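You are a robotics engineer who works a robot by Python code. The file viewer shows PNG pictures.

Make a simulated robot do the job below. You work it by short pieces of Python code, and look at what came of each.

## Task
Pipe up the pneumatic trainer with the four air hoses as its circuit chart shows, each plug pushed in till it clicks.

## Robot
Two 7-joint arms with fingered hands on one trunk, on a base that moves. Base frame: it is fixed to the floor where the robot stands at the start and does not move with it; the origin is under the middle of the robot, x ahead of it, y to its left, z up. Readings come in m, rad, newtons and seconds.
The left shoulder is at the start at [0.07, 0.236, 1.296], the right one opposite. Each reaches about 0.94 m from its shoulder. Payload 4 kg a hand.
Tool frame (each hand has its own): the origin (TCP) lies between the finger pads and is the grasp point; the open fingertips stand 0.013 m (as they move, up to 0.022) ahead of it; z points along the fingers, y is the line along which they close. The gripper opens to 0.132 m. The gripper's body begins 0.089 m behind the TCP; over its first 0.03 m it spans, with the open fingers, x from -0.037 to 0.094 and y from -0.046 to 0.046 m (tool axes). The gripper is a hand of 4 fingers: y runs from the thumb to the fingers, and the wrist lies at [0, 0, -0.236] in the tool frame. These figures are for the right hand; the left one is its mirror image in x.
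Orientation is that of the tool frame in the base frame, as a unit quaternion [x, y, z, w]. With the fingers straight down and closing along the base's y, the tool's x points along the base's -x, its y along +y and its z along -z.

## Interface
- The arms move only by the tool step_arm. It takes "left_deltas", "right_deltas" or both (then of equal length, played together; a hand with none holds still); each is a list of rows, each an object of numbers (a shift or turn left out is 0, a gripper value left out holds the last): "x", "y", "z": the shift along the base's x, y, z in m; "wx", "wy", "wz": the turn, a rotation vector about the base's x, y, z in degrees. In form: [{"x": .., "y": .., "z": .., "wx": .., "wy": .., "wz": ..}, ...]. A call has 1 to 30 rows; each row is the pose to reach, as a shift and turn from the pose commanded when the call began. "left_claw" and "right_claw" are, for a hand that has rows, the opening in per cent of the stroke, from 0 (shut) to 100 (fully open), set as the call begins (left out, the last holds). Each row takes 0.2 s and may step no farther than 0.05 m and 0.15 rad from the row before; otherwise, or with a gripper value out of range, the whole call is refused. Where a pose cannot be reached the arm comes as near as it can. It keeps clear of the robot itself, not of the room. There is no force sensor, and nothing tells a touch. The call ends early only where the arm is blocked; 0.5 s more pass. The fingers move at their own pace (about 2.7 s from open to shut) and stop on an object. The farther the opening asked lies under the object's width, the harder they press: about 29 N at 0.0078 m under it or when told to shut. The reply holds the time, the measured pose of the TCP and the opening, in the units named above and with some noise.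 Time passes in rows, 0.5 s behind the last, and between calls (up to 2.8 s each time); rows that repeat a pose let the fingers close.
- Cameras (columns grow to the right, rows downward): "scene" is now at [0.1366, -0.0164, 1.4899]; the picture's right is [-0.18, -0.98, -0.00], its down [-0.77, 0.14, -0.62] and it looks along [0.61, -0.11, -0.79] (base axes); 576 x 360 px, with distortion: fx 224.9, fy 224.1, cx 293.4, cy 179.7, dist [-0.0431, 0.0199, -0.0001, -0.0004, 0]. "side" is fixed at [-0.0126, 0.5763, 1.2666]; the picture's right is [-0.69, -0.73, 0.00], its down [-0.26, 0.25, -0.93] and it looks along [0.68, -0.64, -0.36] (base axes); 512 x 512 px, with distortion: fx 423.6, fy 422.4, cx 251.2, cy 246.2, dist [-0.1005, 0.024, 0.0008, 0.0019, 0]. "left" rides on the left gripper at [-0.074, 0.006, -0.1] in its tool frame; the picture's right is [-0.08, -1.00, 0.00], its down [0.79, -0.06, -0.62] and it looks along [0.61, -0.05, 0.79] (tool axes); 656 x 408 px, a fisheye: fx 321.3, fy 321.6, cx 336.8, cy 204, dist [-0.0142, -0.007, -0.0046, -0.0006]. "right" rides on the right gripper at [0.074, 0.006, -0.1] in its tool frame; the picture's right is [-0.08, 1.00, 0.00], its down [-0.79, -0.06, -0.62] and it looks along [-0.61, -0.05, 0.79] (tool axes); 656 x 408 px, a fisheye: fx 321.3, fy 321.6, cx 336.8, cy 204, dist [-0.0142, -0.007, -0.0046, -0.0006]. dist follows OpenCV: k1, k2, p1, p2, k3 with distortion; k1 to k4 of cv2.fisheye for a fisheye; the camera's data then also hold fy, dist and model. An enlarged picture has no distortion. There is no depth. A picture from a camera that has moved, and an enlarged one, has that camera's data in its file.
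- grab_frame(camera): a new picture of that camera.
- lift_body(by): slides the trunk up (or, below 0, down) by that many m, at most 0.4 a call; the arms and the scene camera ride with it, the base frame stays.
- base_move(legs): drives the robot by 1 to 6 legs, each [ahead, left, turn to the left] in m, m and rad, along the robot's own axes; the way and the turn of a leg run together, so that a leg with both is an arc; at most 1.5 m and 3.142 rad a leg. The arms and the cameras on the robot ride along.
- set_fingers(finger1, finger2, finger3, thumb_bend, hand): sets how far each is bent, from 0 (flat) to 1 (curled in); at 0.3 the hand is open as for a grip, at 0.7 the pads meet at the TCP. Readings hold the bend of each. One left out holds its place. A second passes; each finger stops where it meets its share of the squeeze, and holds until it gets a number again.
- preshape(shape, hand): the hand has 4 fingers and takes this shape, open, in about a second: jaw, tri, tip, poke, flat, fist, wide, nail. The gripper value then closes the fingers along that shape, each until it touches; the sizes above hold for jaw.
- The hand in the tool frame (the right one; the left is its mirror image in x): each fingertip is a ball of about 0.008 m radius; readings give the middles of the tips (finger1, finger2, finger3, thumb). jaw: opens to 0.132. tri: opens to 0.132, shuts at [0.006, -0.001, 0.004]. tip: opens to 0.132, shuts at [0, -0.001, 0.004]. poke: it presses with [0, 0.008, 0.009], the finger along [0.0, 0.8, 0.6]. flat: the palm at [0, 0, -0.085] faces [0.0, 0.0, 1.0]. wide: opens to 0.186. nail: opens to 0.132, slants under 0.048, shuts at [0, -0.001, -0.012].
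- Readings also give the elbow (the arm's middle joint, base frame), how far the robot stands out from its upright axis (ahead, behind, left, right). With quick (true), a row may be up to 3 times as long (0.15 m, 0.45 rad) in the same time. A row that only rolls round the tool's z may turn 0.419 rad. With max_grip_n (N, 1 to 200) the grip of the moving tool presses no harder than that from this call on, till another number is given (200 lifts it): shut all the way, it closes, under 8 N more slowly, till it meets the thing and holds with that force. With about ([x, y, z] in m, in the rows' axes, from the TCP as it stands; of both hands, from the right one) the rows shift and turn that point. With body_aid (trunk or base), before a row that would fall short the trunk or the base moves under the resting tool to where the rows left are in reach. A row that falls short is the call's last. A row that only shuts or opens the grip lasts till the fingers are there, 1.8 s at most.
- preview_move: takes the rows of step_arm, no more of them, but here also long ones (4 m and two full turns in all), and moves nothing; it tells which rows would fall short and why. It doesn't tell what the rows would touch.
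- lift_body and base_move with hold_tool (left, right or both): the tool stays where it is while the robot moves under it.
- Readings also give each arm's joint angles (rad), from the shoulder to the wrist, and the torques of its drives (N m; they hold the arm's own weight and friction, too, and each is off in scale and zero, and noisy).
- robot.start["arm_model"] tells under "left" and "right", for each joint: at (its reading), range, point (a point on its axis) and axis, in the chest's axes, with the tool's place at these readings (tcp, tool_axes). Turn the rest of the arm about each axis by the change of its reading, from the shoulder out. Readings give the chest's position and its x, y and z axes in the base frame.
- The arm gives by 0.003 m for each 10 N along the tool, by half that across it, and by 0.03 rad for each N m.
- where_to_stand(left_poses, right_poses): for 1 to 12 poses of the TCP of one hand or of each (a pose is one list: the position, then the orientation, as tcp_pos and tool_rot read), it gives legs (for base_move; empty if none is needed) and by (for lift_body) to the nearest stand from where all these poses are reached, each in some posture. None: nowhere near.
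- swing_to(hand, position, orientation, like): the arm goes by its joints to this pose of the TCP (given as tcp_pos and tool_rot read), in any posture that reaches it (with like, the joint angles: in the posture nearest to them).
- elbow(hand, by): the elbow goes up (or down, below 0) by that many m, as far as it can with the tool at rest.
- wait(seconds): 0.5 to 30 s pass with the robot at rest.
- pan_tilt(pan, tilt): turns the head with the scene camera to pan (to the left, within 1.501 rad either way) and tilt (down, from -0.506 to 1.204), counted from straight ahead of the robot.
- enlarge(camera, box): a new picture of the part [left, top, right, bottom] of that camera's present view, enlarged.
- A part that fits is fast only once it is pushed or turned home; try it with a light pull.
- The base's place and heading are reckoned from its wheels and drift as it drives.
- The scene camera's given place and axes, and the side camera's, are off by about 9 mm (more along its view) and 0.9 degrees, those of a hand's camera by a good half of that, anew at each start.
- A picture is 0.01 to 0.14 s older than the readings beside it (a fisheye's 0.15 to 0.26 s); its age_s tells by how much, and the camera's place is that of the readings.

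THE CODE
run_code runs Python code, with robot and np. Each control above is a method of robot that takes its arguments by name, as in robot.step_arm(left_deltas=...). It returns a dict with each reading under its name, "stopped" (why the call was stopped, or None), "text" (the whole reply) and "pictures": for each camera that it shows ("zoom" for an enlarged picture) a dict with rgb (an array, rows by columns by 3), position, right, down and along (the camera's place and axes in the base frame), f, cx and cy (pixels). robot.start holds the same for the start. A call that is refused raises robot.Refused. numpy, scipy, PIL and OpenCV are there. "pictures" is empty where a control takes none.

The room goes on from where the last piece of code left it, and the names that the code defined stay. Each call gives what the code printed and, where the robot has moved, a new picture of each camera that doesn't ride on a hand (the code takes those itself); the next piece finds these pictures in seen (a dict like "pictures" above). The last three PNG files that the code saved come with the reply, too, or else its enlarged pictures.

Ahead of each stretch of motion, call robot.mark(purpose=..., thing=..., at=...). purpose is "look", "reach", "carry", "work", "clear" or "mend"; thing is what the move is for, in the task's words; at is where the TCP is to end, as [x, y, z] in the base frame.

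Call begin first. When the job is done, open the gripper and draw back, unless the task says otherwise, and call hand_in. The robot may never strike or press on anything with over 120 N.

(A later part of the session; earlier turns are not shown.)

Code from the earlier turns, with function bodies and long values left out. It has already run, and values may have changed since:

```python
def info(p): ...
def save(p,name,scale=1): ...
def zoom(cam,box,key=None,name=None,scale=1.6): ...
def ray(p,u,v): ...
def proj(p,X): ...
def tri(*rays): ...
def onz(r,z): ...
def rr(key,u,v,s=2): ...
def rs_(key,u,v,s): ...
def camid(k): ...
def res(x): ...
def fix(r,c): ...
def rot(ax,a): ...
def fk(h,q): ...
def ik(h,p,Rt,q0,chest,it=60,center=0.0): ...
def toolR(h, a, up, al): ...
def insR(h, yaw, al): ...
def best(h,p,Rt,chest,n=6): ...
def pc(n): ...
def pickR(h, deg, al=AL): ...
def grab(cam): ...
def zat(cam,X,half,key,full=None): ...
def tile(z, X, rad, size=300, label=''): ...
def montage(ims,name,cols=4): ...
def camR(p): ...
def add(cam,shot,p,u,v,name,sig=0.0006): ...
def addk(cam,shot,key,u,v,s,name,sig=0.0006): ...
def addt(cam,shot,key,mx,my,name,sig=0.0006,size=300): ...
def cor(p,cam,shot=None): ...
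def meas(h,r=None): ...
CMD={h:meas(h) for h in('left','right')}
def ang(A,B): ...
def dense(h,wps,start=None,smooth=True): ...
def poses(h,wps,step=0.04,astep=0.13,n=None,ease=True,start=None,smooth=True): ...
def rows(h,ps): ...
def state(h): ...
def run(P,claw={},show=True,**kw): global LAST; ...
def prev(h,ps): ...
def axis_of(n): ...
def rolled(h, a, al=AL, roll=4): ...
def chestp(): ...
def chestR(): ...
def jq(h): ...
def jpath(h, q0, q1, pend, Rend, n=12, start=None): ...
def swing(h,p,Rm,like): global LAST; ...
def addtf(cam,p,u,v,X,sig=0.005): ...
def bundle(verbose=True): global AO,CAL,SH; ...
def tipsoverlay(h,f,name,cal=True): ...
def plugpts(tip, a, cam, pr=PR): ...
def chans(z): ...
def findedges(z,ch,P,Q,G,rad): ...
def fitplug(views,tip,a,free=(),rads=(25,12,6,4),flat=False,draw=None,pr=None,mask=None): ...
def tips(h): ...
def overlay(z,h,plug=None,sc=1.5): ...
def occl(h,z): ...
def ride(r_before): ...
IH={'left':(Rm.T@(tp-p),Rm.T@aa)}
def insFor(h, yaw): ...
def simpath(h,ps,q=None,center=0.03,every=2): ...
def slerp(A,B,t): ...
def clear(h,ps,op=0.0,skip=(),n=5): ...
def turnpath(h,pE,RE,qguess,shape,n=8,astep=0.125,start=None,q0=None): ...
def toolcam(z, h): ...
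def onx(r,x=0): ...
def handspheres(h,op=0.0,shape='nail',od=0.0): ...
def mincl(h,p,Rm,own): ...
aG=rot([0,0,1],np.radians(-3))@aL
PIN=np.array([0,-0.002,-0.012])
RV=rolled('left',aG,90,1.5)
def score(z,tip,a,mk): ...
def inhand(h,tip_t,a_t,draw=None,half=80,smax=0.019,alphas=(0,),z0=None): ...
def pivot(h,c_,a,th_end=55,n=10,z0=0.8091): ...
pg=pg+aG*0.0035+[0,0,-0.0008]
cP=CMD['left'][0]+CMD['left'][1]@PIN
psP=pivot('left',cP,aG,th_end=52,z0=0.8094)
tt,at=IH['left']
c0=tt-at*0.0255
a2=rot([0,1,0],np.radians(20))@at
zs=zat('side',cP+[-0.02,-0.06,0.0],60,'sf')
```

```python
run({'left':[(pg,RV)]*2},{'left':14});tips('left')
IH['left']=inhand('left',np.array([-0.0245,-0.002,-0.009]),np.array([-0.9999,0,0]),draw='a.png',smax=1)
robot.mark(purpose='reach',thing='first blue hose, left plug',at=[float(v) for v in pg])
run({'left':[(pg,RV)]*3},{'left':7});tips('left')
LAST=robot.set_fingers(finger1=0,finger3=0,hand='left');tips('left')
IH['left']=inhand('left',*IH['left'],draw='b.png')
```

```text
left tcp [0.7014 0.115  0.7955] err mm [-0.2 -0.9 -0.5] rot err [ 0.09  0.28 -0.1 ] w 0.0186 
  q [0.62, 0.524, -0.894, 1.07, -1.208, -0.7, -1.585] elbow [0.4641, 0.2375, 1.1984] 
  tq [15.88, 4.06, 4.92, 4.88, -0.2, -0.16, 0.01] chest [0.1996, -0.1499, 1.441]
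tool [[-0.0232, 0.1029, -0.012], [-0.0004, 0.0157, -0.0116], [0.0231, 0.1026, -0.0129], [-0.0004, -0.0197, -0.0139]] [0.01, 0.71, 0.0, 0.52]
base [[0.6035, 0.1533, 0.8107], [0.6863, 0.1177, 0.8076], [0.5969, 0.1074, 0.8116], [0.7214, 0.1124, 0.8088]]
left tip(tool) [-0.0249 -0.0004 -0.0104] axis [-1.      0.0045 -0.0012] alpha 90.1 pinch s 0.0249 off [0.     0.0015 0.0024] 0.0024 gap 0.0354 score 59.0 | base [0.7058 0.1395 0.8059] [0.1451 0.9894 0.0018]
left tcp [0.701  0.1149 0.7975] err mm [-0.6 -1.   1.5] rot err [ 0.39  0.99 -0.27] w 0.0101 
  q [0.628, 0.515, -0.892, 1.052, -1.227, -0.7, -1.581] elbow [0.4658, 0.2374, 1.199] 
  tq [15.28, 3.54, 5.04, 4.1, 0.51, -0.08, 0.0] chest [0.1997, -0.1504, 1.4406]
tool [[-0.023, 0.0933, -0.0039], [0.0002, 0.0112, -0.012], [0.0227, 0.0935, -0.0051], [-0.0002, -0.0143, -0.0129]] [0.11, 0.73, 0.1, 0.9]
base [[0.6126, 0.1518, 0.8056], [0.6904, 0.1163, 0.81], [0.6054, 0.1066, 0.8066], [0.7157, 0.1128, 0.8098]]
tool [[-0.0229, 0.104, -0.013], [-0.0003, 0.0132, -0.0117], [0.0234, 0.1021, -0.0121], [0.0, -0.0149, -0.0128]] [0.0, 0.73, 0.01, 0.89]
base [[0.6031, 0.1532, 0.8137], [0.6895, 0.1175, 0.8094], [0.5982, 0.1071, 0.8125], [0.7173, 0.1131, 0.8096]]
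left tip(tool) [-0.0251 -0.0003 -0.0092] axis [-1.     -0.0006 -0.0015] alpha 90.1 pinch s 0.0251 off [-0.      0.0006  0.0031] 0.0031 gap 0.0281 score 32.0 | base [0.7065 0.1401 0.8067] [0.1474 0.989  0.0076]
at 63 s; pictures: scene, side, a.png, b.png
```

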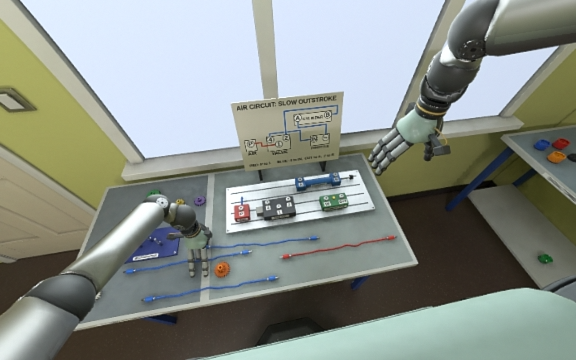

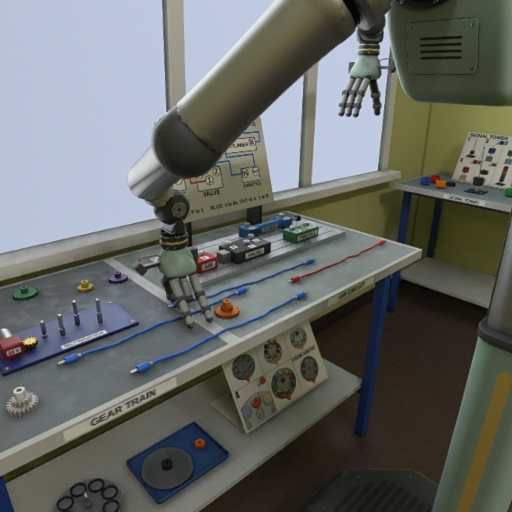

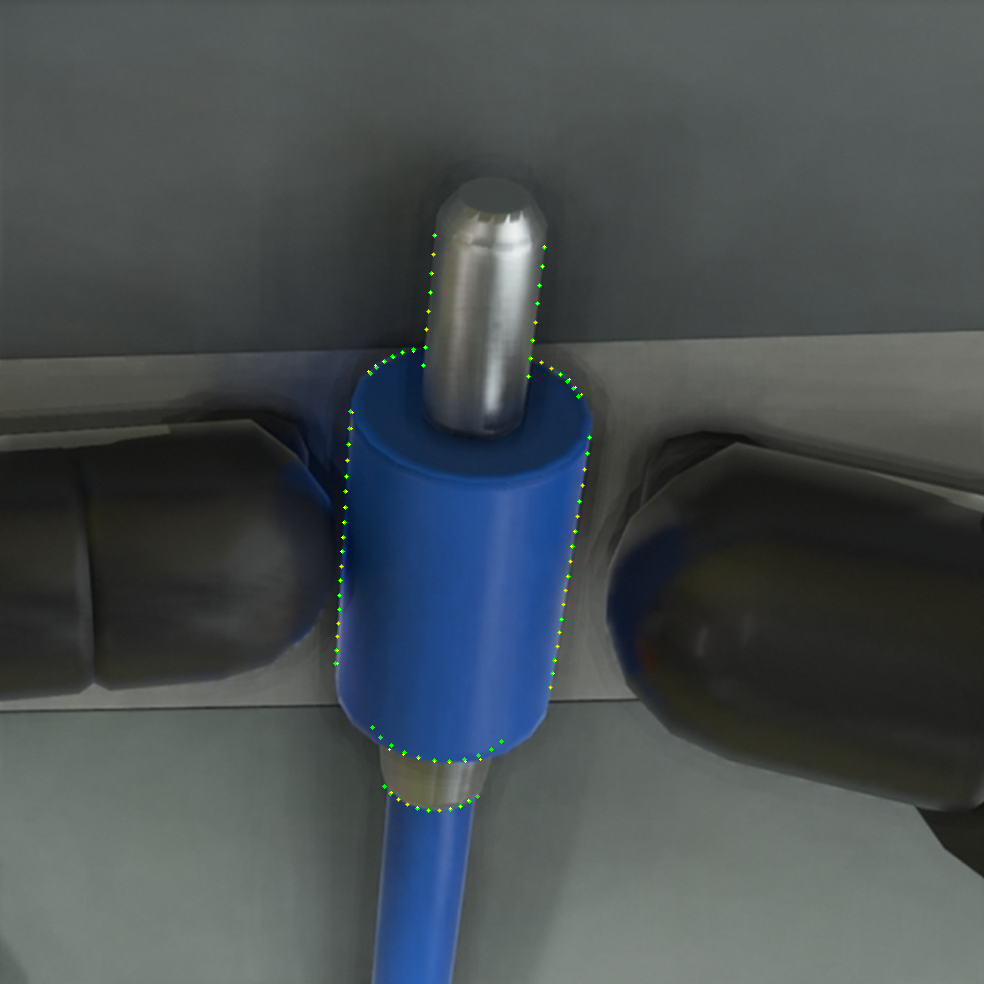

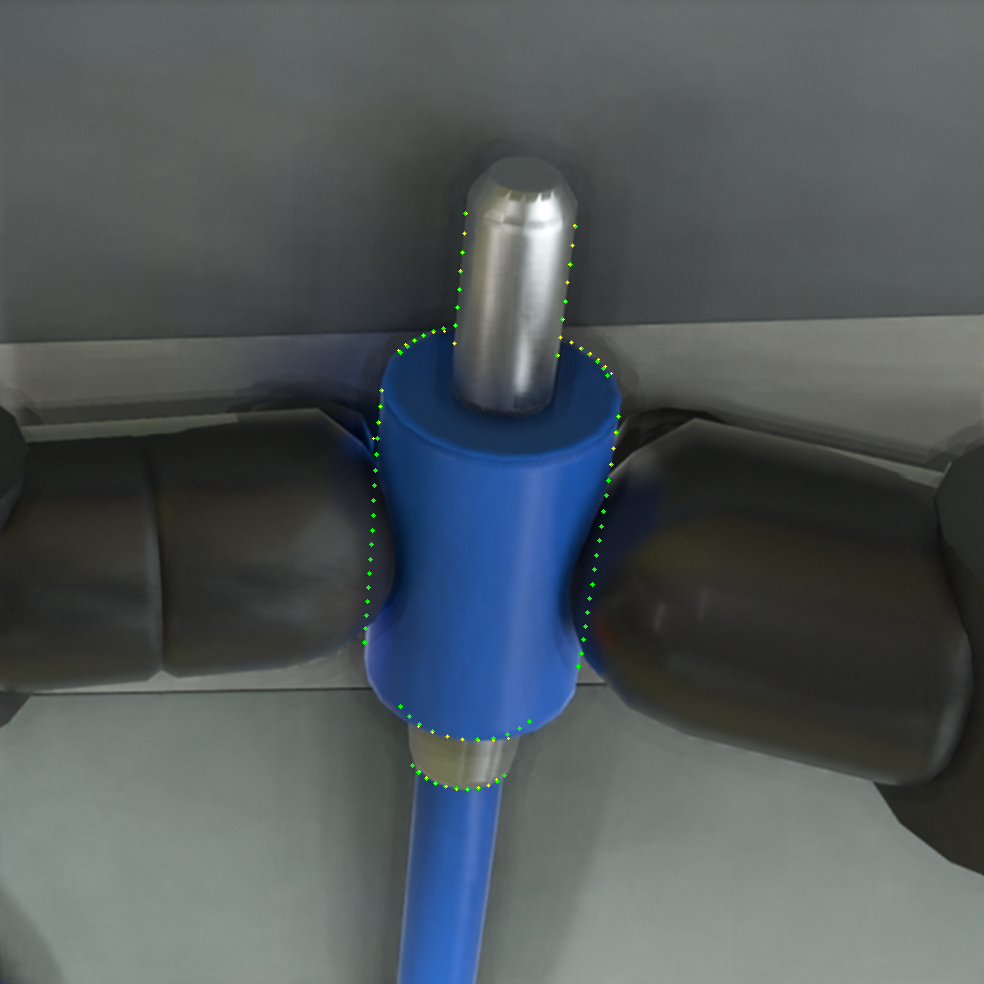

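```python
pE=pg+[0,-0.006,0.06]
robot.mark(purpose='carry',thing='first blue hose, left plug',at=[float(v) for v in pE])
run({'left':poses('left',[(pE,RV)],n=7)});tips('left')
IH['left']=inhand('left',*IH['left'],draw='a.png',alphas=(0,10,-10,20))
zs=zat('side',[0.68,-0.06,0.83],95,'sf');save(zs,'b.png',2.4)
```

```text
left tcp [0.7023 0.1099 0.8572] err mm [ 0.7 -0.   1.2] rot err [0.42 0.25 0.05] w 0.1048 
  q [0.684, 0.592, -0.915, 1.262, -1.407, -0.674, -1.342] elbow [0.4718, 0.2593, 1.218] 
  tq [16.13, 4.51, 6.18, 5.12, -0.22, -0.14, 0.03] chest [0.1993, -0.1494, 1.4399]
tool [[-0.0229, 0.104, -0.013], [0.0005, 0.0099, -0.0125], [0.0234, 0.1021, -0.0121], [0.0001, -0.014, -0.014]] [0.0, 0.74, 0.01, 0.89]
base [[0.6032, 0.1477, 0.8736], [0.6928, 0.1107, 0.87], [0.5983, 0.1016, 0.8724], [0.7166, 0.1076, 0.8707]]
left tip(tool) [ 0.025  -0.0032  0.0485] axis [-0.978   0.0219  0.2074] alpha 78.0 pinch s -0.0116 off [ 0.0136 -0.0009  0.0642] 0.0656 gap 0.0239 score 8.0 | base [0.7003 0.0852 0.8085] [ 0.1157  0.9728 -0.2006]
at 64 s; pictures: scene, side, a.png, b.png
```

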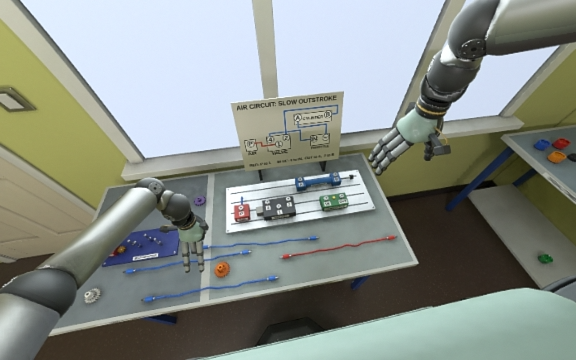

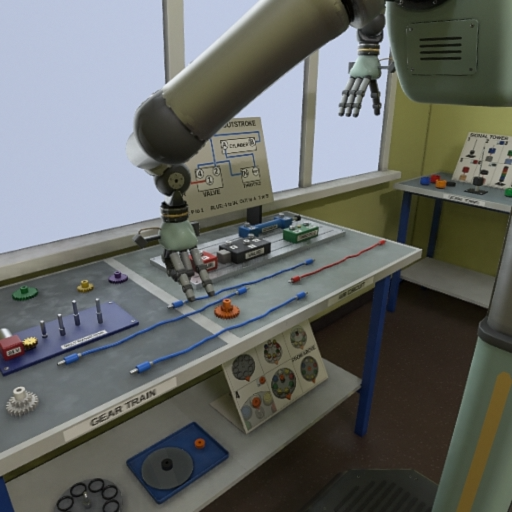

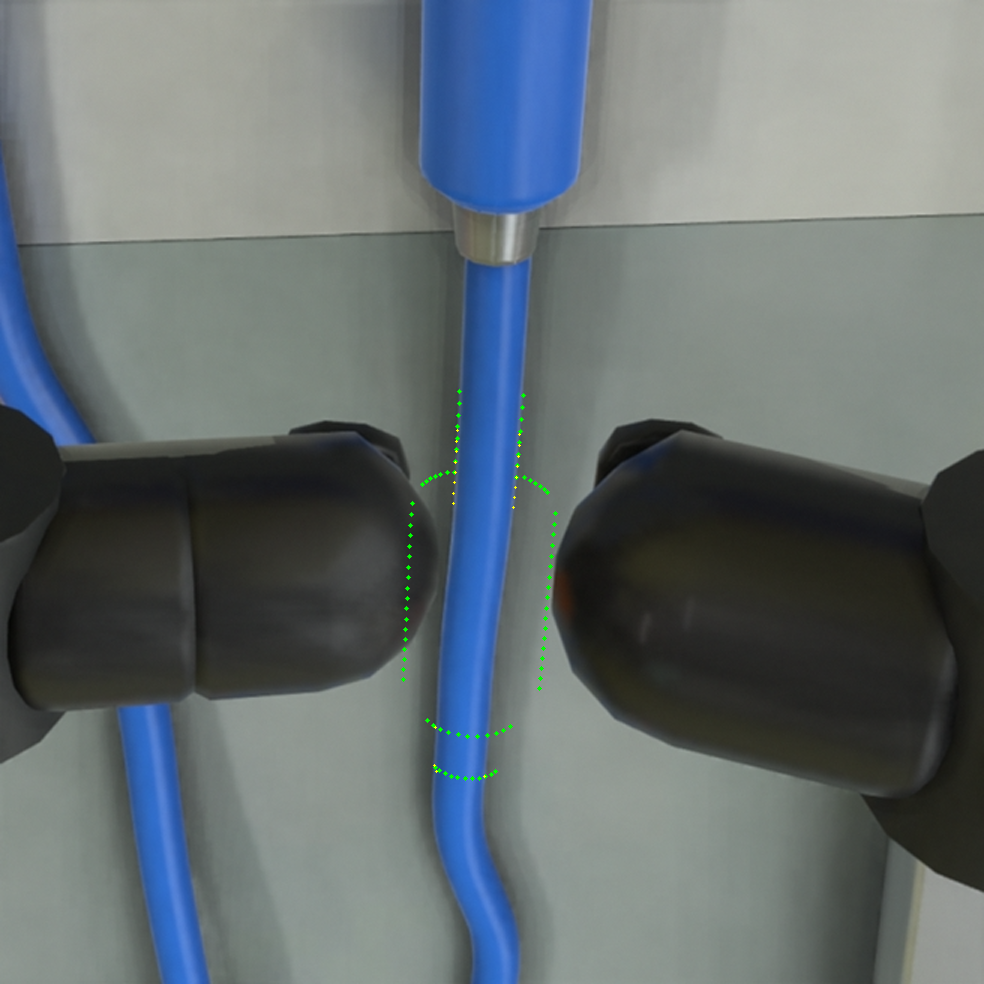

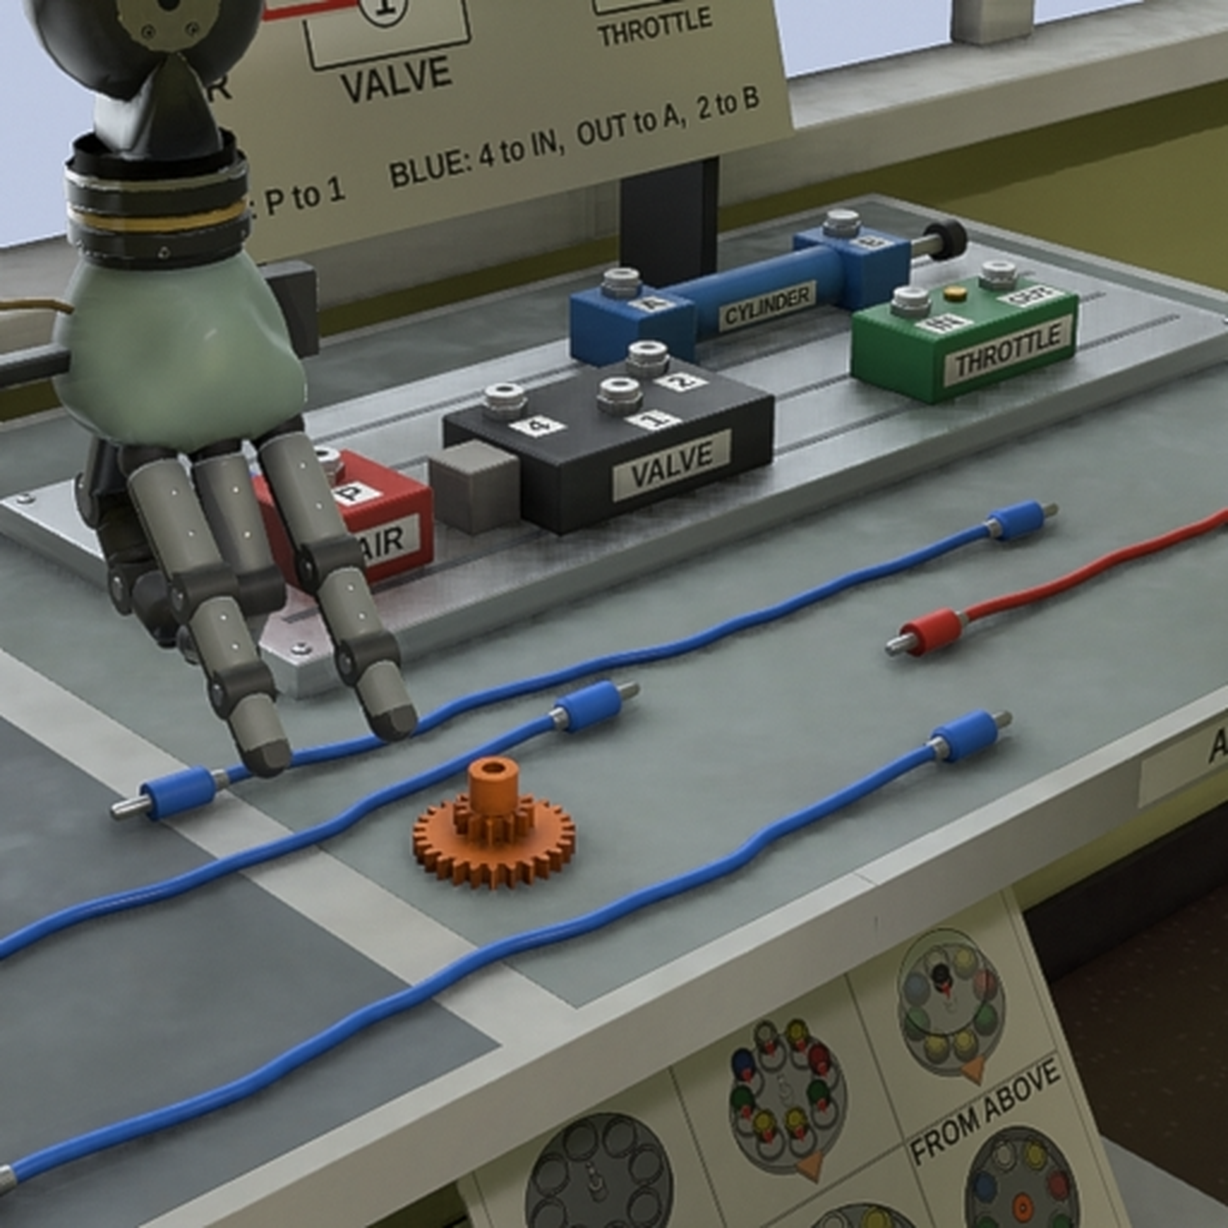

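```python
zl=cor(zat('left',[0.705,0.115,0.807],70,'lk'),'left')
tp,aa,_,e=fitplug([zl],[0.7065,0.140,0.807],[0.14,0.99,0],flat=True,rads=(45,25,12,6,4));print(tp,aa,e)
aG=aa.copy();RV=rolled('left',aG,90,2.5)
c_=tp-aG*0.0255;c_[2]=0.8083;pg=c_-RV@np.array([0,-0.001,-0.012])
robot.mark(purpose='mend',thing='first blue hose, left plug',at=[float(v) for v in pg])
run({'left':poses('left',[(pg,RV)],n=6)},{'left':16});tips('left')
IH['left']=inhand('left',np.array([-0.0255,-0.001,-0.0095]),np.array([-1.,0,0]),draw='a.png',smax=1)
```

```text
[0.7057 0.1423 0.808 ] [0.1028 0.9947 0.0003] 0.12494016841481184
left tcp [0.702  0.1171 0.7977] err mm [0.4 0.  1.3] rot err [ 0.25 -0.16 -0.11] w 0.0217 
  q [0.689, 0.548, -1.033, 1.072, -1.201, -0.604, -1.464] elbow [0.4736, 0.2453, 1.2093] 
  tq [14.61, 3.76, 4.67, 3.73, -0.13, 0.07, -0.06] chest [0.2006, -0.1501, 1.4389]
tool [[-0.0234, 0.1034, -0.0124], [-0.0003, 0.0191, -0.0114], [0.023, 0.1009, -0.0106], [-0.0001, -0.0198, -0.0132]] [0.0, 0.69, 0.01, 0.53]
base [[0.6022, 0.151, 0.8145], [0.6835, 0.1193, 0.8099], [0.5998, 0.1047, 0.8123], [0.7222, 0.115, 0.8101]]
left tip(tool) [-0.0258 -0.0011 -0.0068] axis [-1.     -0.0011  0.002 ] alpha 89.9 pinch s 0.0258 off [ 0.     -0.0007  0.0054] 0.0054 gap 0.0389 score 61.0 | base [0.7061 0.1426 0.8046] [0.1056 0.9944 0.0029]
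at 66 s; pictures: scene, side, a.png
```

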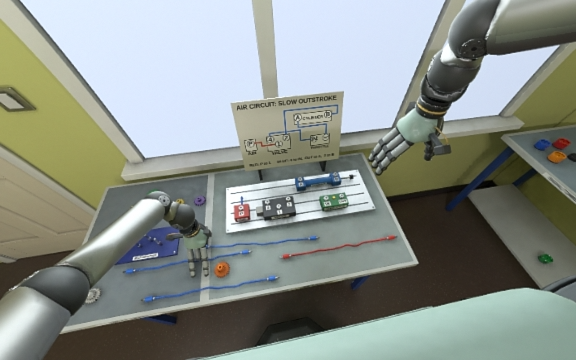

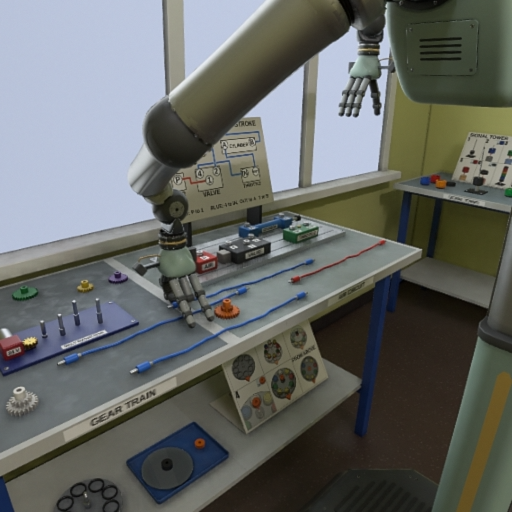

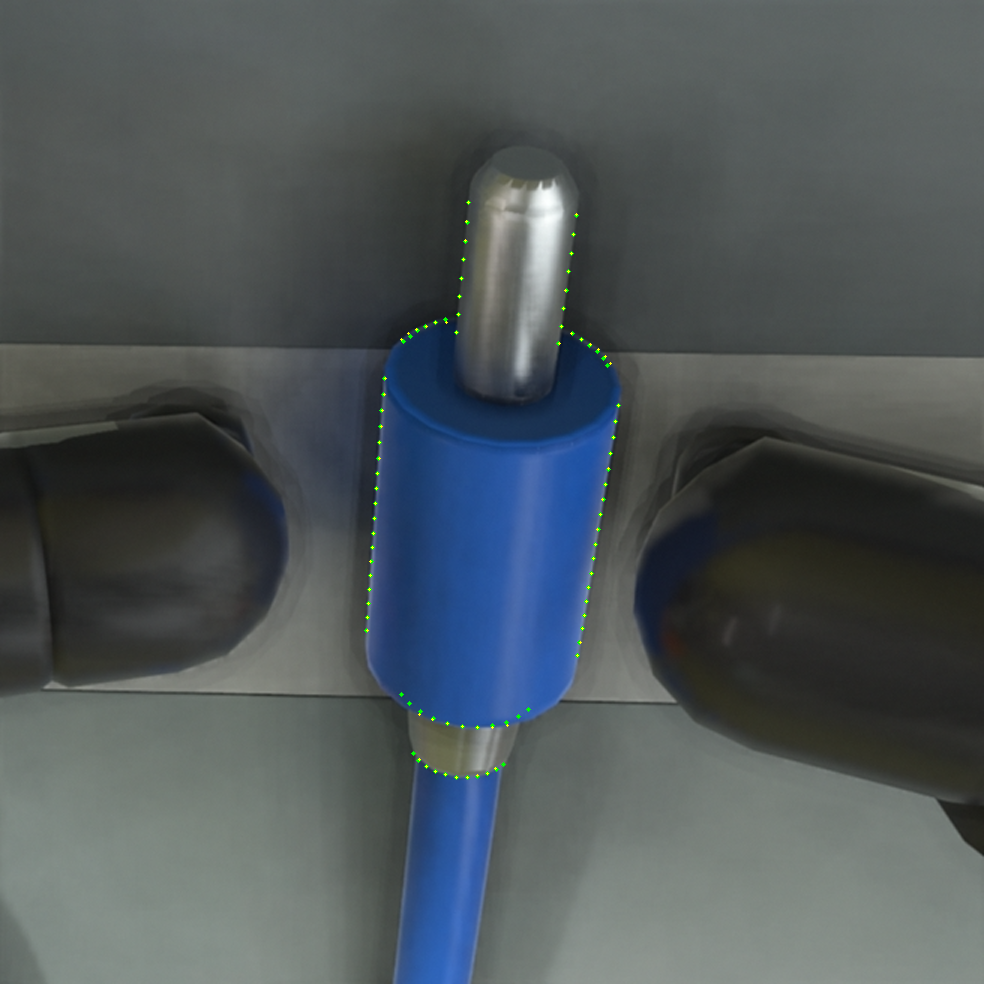

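```python
RV=rolled('left',aG,90,1.0);pg=c_-RV@np.array([0,-0.001,-0.012])-[0,0,0.001]
run({'left':[(pg,RV)]});tips('left')
IH['left']=inhand('left',*IH['left'],smax=1)
robot.mark(purpose='carry',thing='first blue hose, left plug',at=[float(v) for v in pg+[0,0,0.012]])
run({'left':[(pg,RV)]*2+[(pg+[0,0,0.004],RV),(pg+[0,0,0.012],RV)]},{'left':6});tips('left')
IH['left']=inhand('left',*IH['left'],draw='a.png')
zs=zat('side',[0.69,0.03,0.81],55,'sf');save(zs,'b.png',2.4)
```

```text
left tcp [0.7015 0.1166 0.7973] err mm [-0.4 -0.5  2. ] rot err [ 0.01 -0.11 -0.01] w 0.0221 
  q [0.672, 0.569, -1.033, 1.112, -1.169, -0.609, -1.463] elbow [0.4668, 0.2516, 1.2097] 
  tq [13.94, 4.65, 4.57, 3.78, -0.18, -0.06, -0.02] chest [0.1988, -0.1504, 1.4394]
tool [[-0.0234, 0.1034, -0.0124], [-0.0003, 0.0191, -0.0114], [0.023, 0.1009, -0.0106], [-0.0001, -0.0198, -0.0132]] [0.0, 0.69, 0.01, 0.53]
base [[0.6013, 0.1505, 0.8113], [0.6827, 0.1188, 0.809], [0.5989, 0.1041, 0.8095], [0.7214, 0.1146, 0.8102]]
left tip(tool) [-0.0254 -0.0007 -0.0093] axis [-1.     -0.0038  0.0013] alpha 89.9 pinch s 0.0254 off [ 0.     -0.0002  0.0029] 0.0029 gap 0.0389 score 60.0 | base [0.7049 0.1418 0.8066] [ 0.1068  0.9943 -0.0007]
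left tcp [0.7009 0.1173 0.8063] err mm [-1.   0.2 -1. ] rot err [ 0.09 -0.03 -0.1 ] w 0.0091 
  q [0.677, 0.581, -1.023, 1.147, -1.206, -0.616, -1.431] elbow [0.4691, 0.2557, 1.212] 
  tq [16.24, 3.94, 5.51, 4.19, -0.15, 0.0, -0.04] chest [0.1992, -0.1504, 1.4393]
tool [[-0.0228, 0.0942, -0.0048], [0.0, 0.0107, -0.0122], [0.0228, 0.0886, -0.0026], [-0.0002, -0.0146, -0.0138]] [0.1, 0.73, 0.14, 0.91]
base [[0.6097, 0.1498, 0.8128], [0.6905, 0.1184, 0.8187], [0.6105, 0.1039, 0.8104], [0.7157, 0.1159, 0.8198]]
left tip(tool) [-0.0257 -0.0009 -0.0098] axis [-0.9997 -0.0007 -0.0241] alpha 91.4 pinch s 0.0256 off [-0.0001  0.0011  0.0038] 0.0038 gap 0.0253 score 29.5 | base [0.7046 0.1427 0.8162] [0.1056 0.9941 0.0261]
at 69 s; pictures: scene, side, a.png, b.png
```

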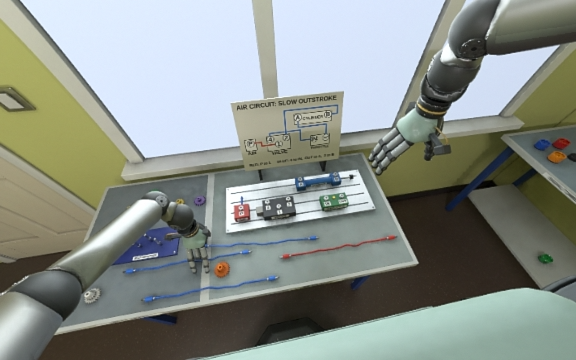

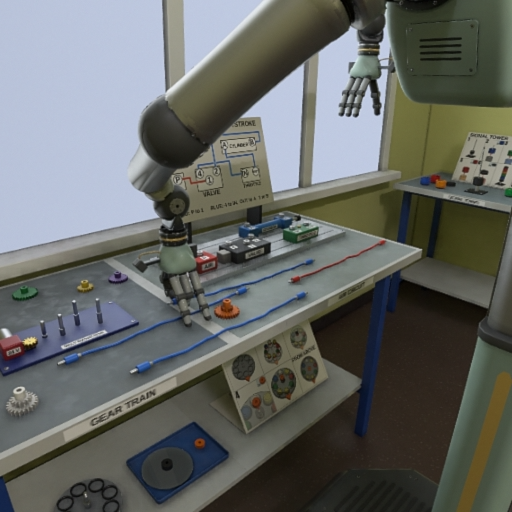

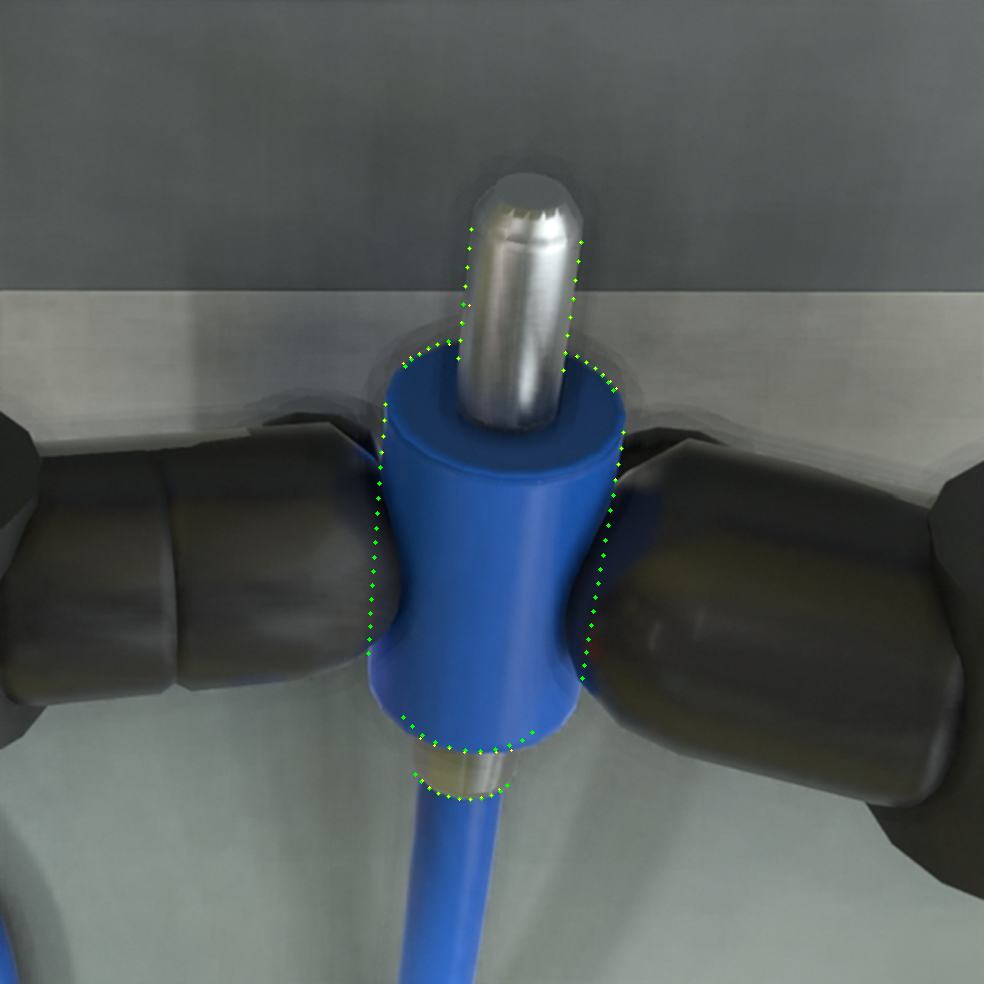

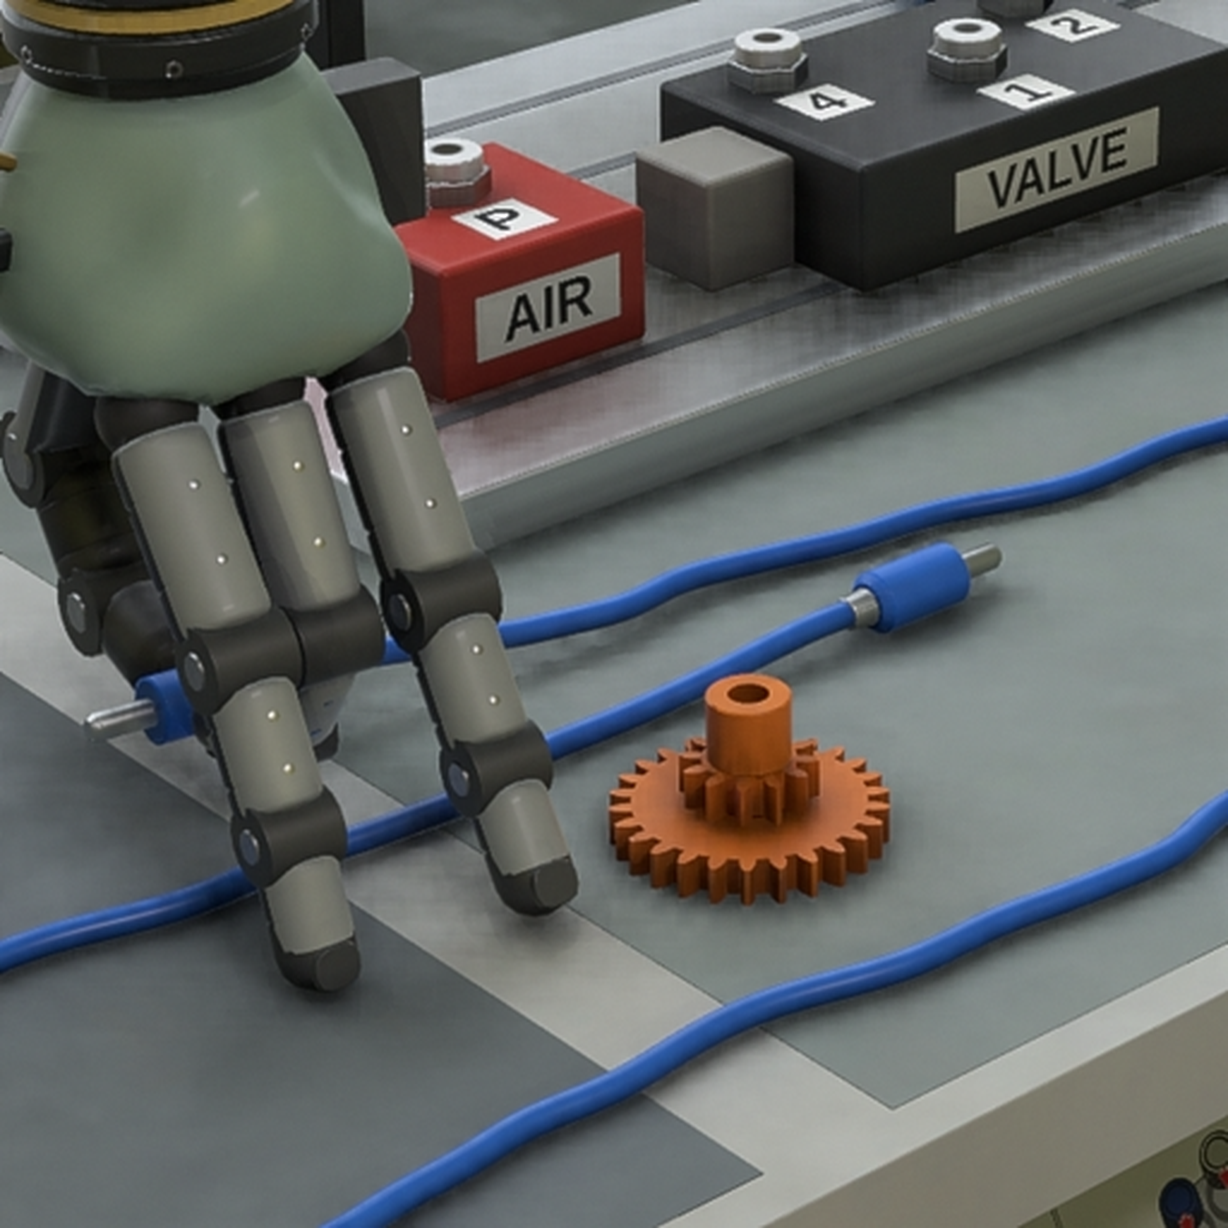

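```python
run({'left':poses('left',[(pg+[0,-0.002,0.027],RV)],n=3)});tips('left')
IH['left']=inhand('left',*IH['left'],draw='a.png')
zs=zat('side',[0.69,-0.06,0.81],85,'sf');save(zs,'b.png',2.4)
```

```text
left tcp [0.7019 0.1164 0.8211] err mm [ 0.   1.3 -1.2] rot err [ 0.09 -0.03 -0.1 ] w 0.009 
  q [0.686, 0.595, -1.011, 1.192, -1.255, -0.623, -1.386] elbow [0.4698, 0.2582, 1.2153] 
  tq [16.2, 4.4, 5.91, 4.28, -0.17, -0.04, 0.02] chest [0.1994, -0.1497, 1.4386]
tool [[-0.0226, 0.0839, 0.0011], [0.0001, 0.0121, -0.0112], [0.0234, 0.0833, 0.0001], [-0.0004, -0.0152, -0.013]] [0.2, 0.73, 0.2, 0.56]
base [[0.6208, 0.1476, 0.8215], [0.69, 0.1175, 0.8325], [0.6166, 0.1018, 0.8224], [0.7173, 0.1152, 0.8338]]
left tip(tool) [-0.0254 -0.001  -0.0097] axis [-0.9991  0.0007 -0.0433] alpha 92.5 pinch s 0.0253 off [-0.0002  0.0005  0.0035] 0.0035 gap 0.0273 score 28.0 | base [0.7058 0.1416 0.8308] [0.1045 0.9935 0.0452]
at 70 s; pictures: scene, side, a.png, b.png
```

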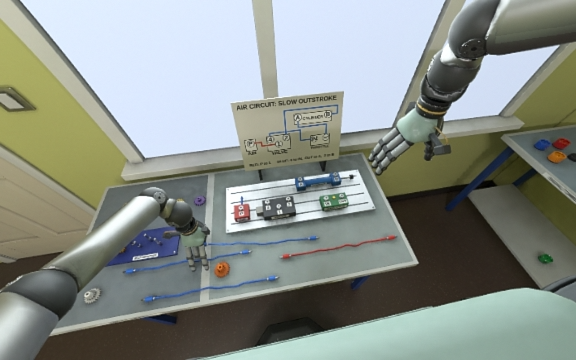

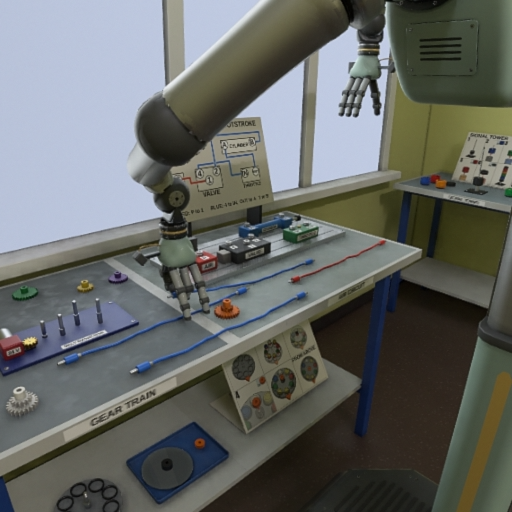

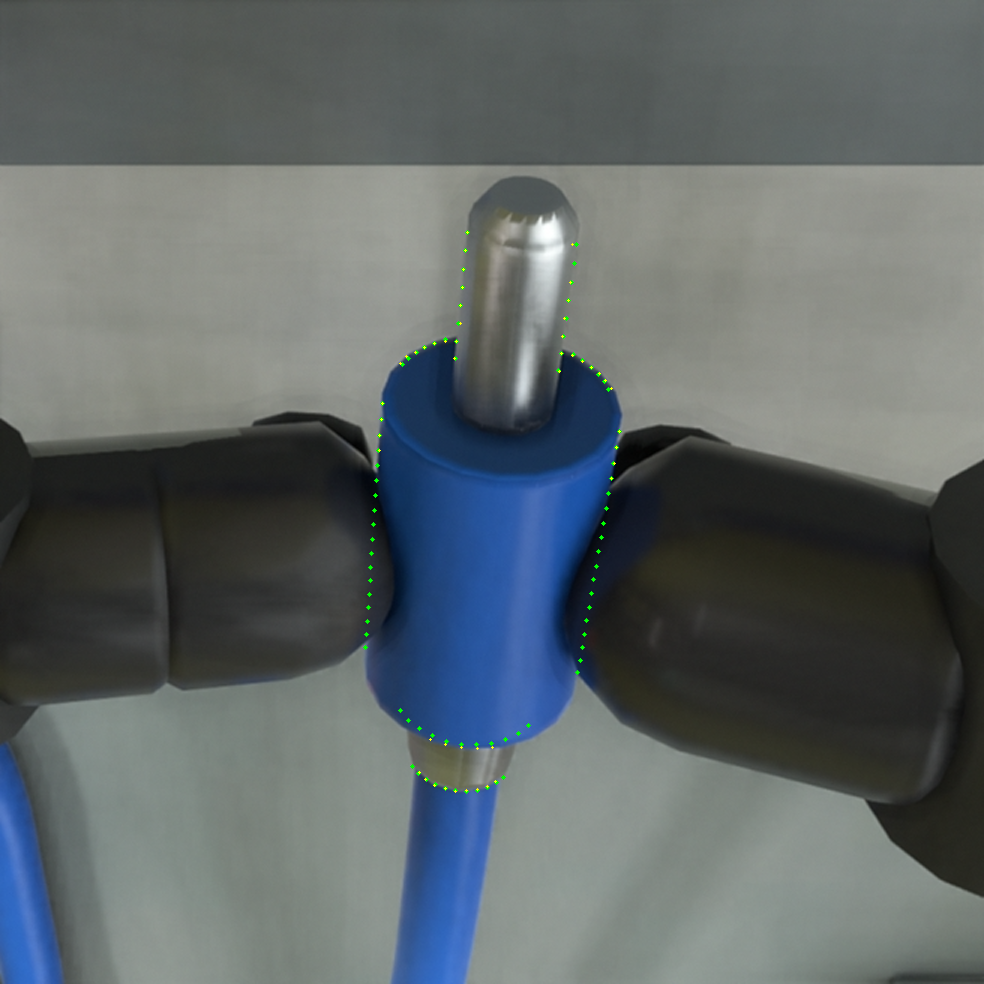

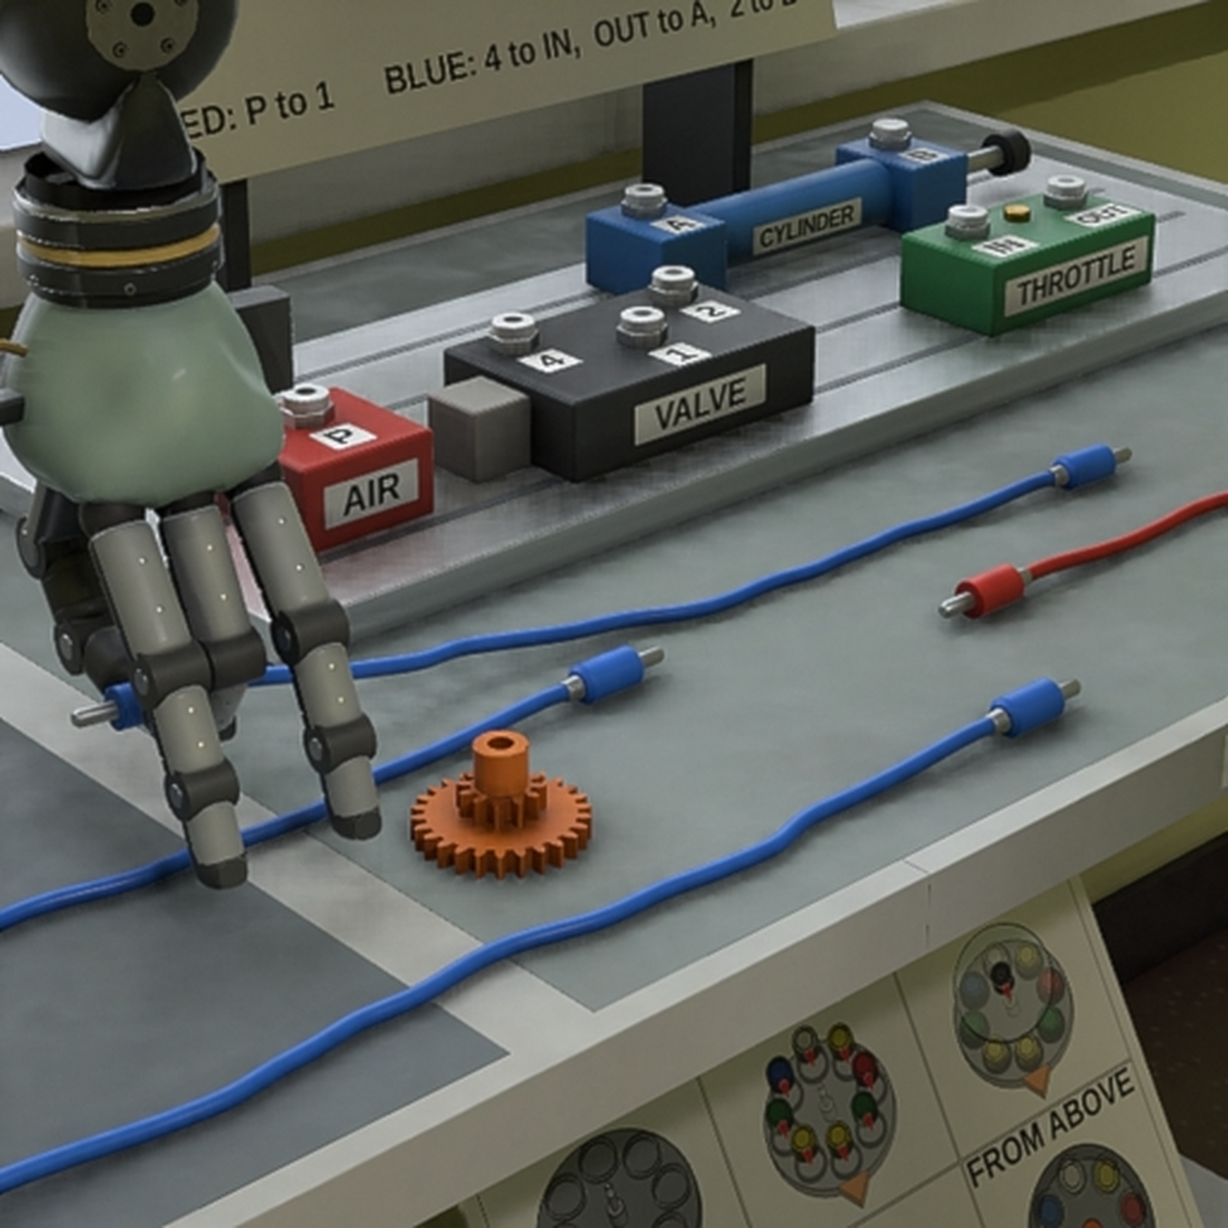

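```python
run({'left':poses('left',[(pg+[0,-0.008,0.052],RV)],n=5)});tips('left')
IH['left']=inhand('left',*IH['left'],draw='a.png',alphas=(0,8,-8))
zs=zat('side',[0.69,-0.06,0.81],85,'sf');save(zs,'b.png',2.4)
```

```text
left tcp [0.7013 0.1105 0.8475] err mm [-0.6  1.4  0.2] rot err [ 0.09 -0.03 -0.1 ] w 0.009 
  q [0.703, 0.611, -0.991, 1.269, -1.34, -0.634, -1.299] elbow [0.4724, 0.2625, 1.2212] 
  tq [16.31, 4.67, 6.37, 4.26, -0.24, -0.01, -0.01] chest [0.1994, -0.1497, 1.4386]
tool [[-0.0223, 0.0825, 0.0019], [0.0001, 0.0121, -0.0112], [0.0226, 0.0814, 0.0019], [-0.0004, -0.0152, -0.013]] [0.21, 0.73, 0.23, 0.56]
base [[0.6216, 0.1413, 0.8471], [0.6894, 0.1116, 0.8589], [0.618, 0.0965, 0.8469], [0.7167, 0.1093, 0.8602]]
left tip(tool) [-0.0256 -0.001  -0.0102] axis [-0.9979 -0.0003 -0.0642] alpha 93.7 pinch s 0.0254 off [-0.0002  0.0005  0.0035] 0.0035 gap 0.0273 score 32.0 | base [0.7052 0.1358 0.8578] [0.1057 0.9922 0.0661]
at 72 s; pictures: scene, side, a.png, b.png
```

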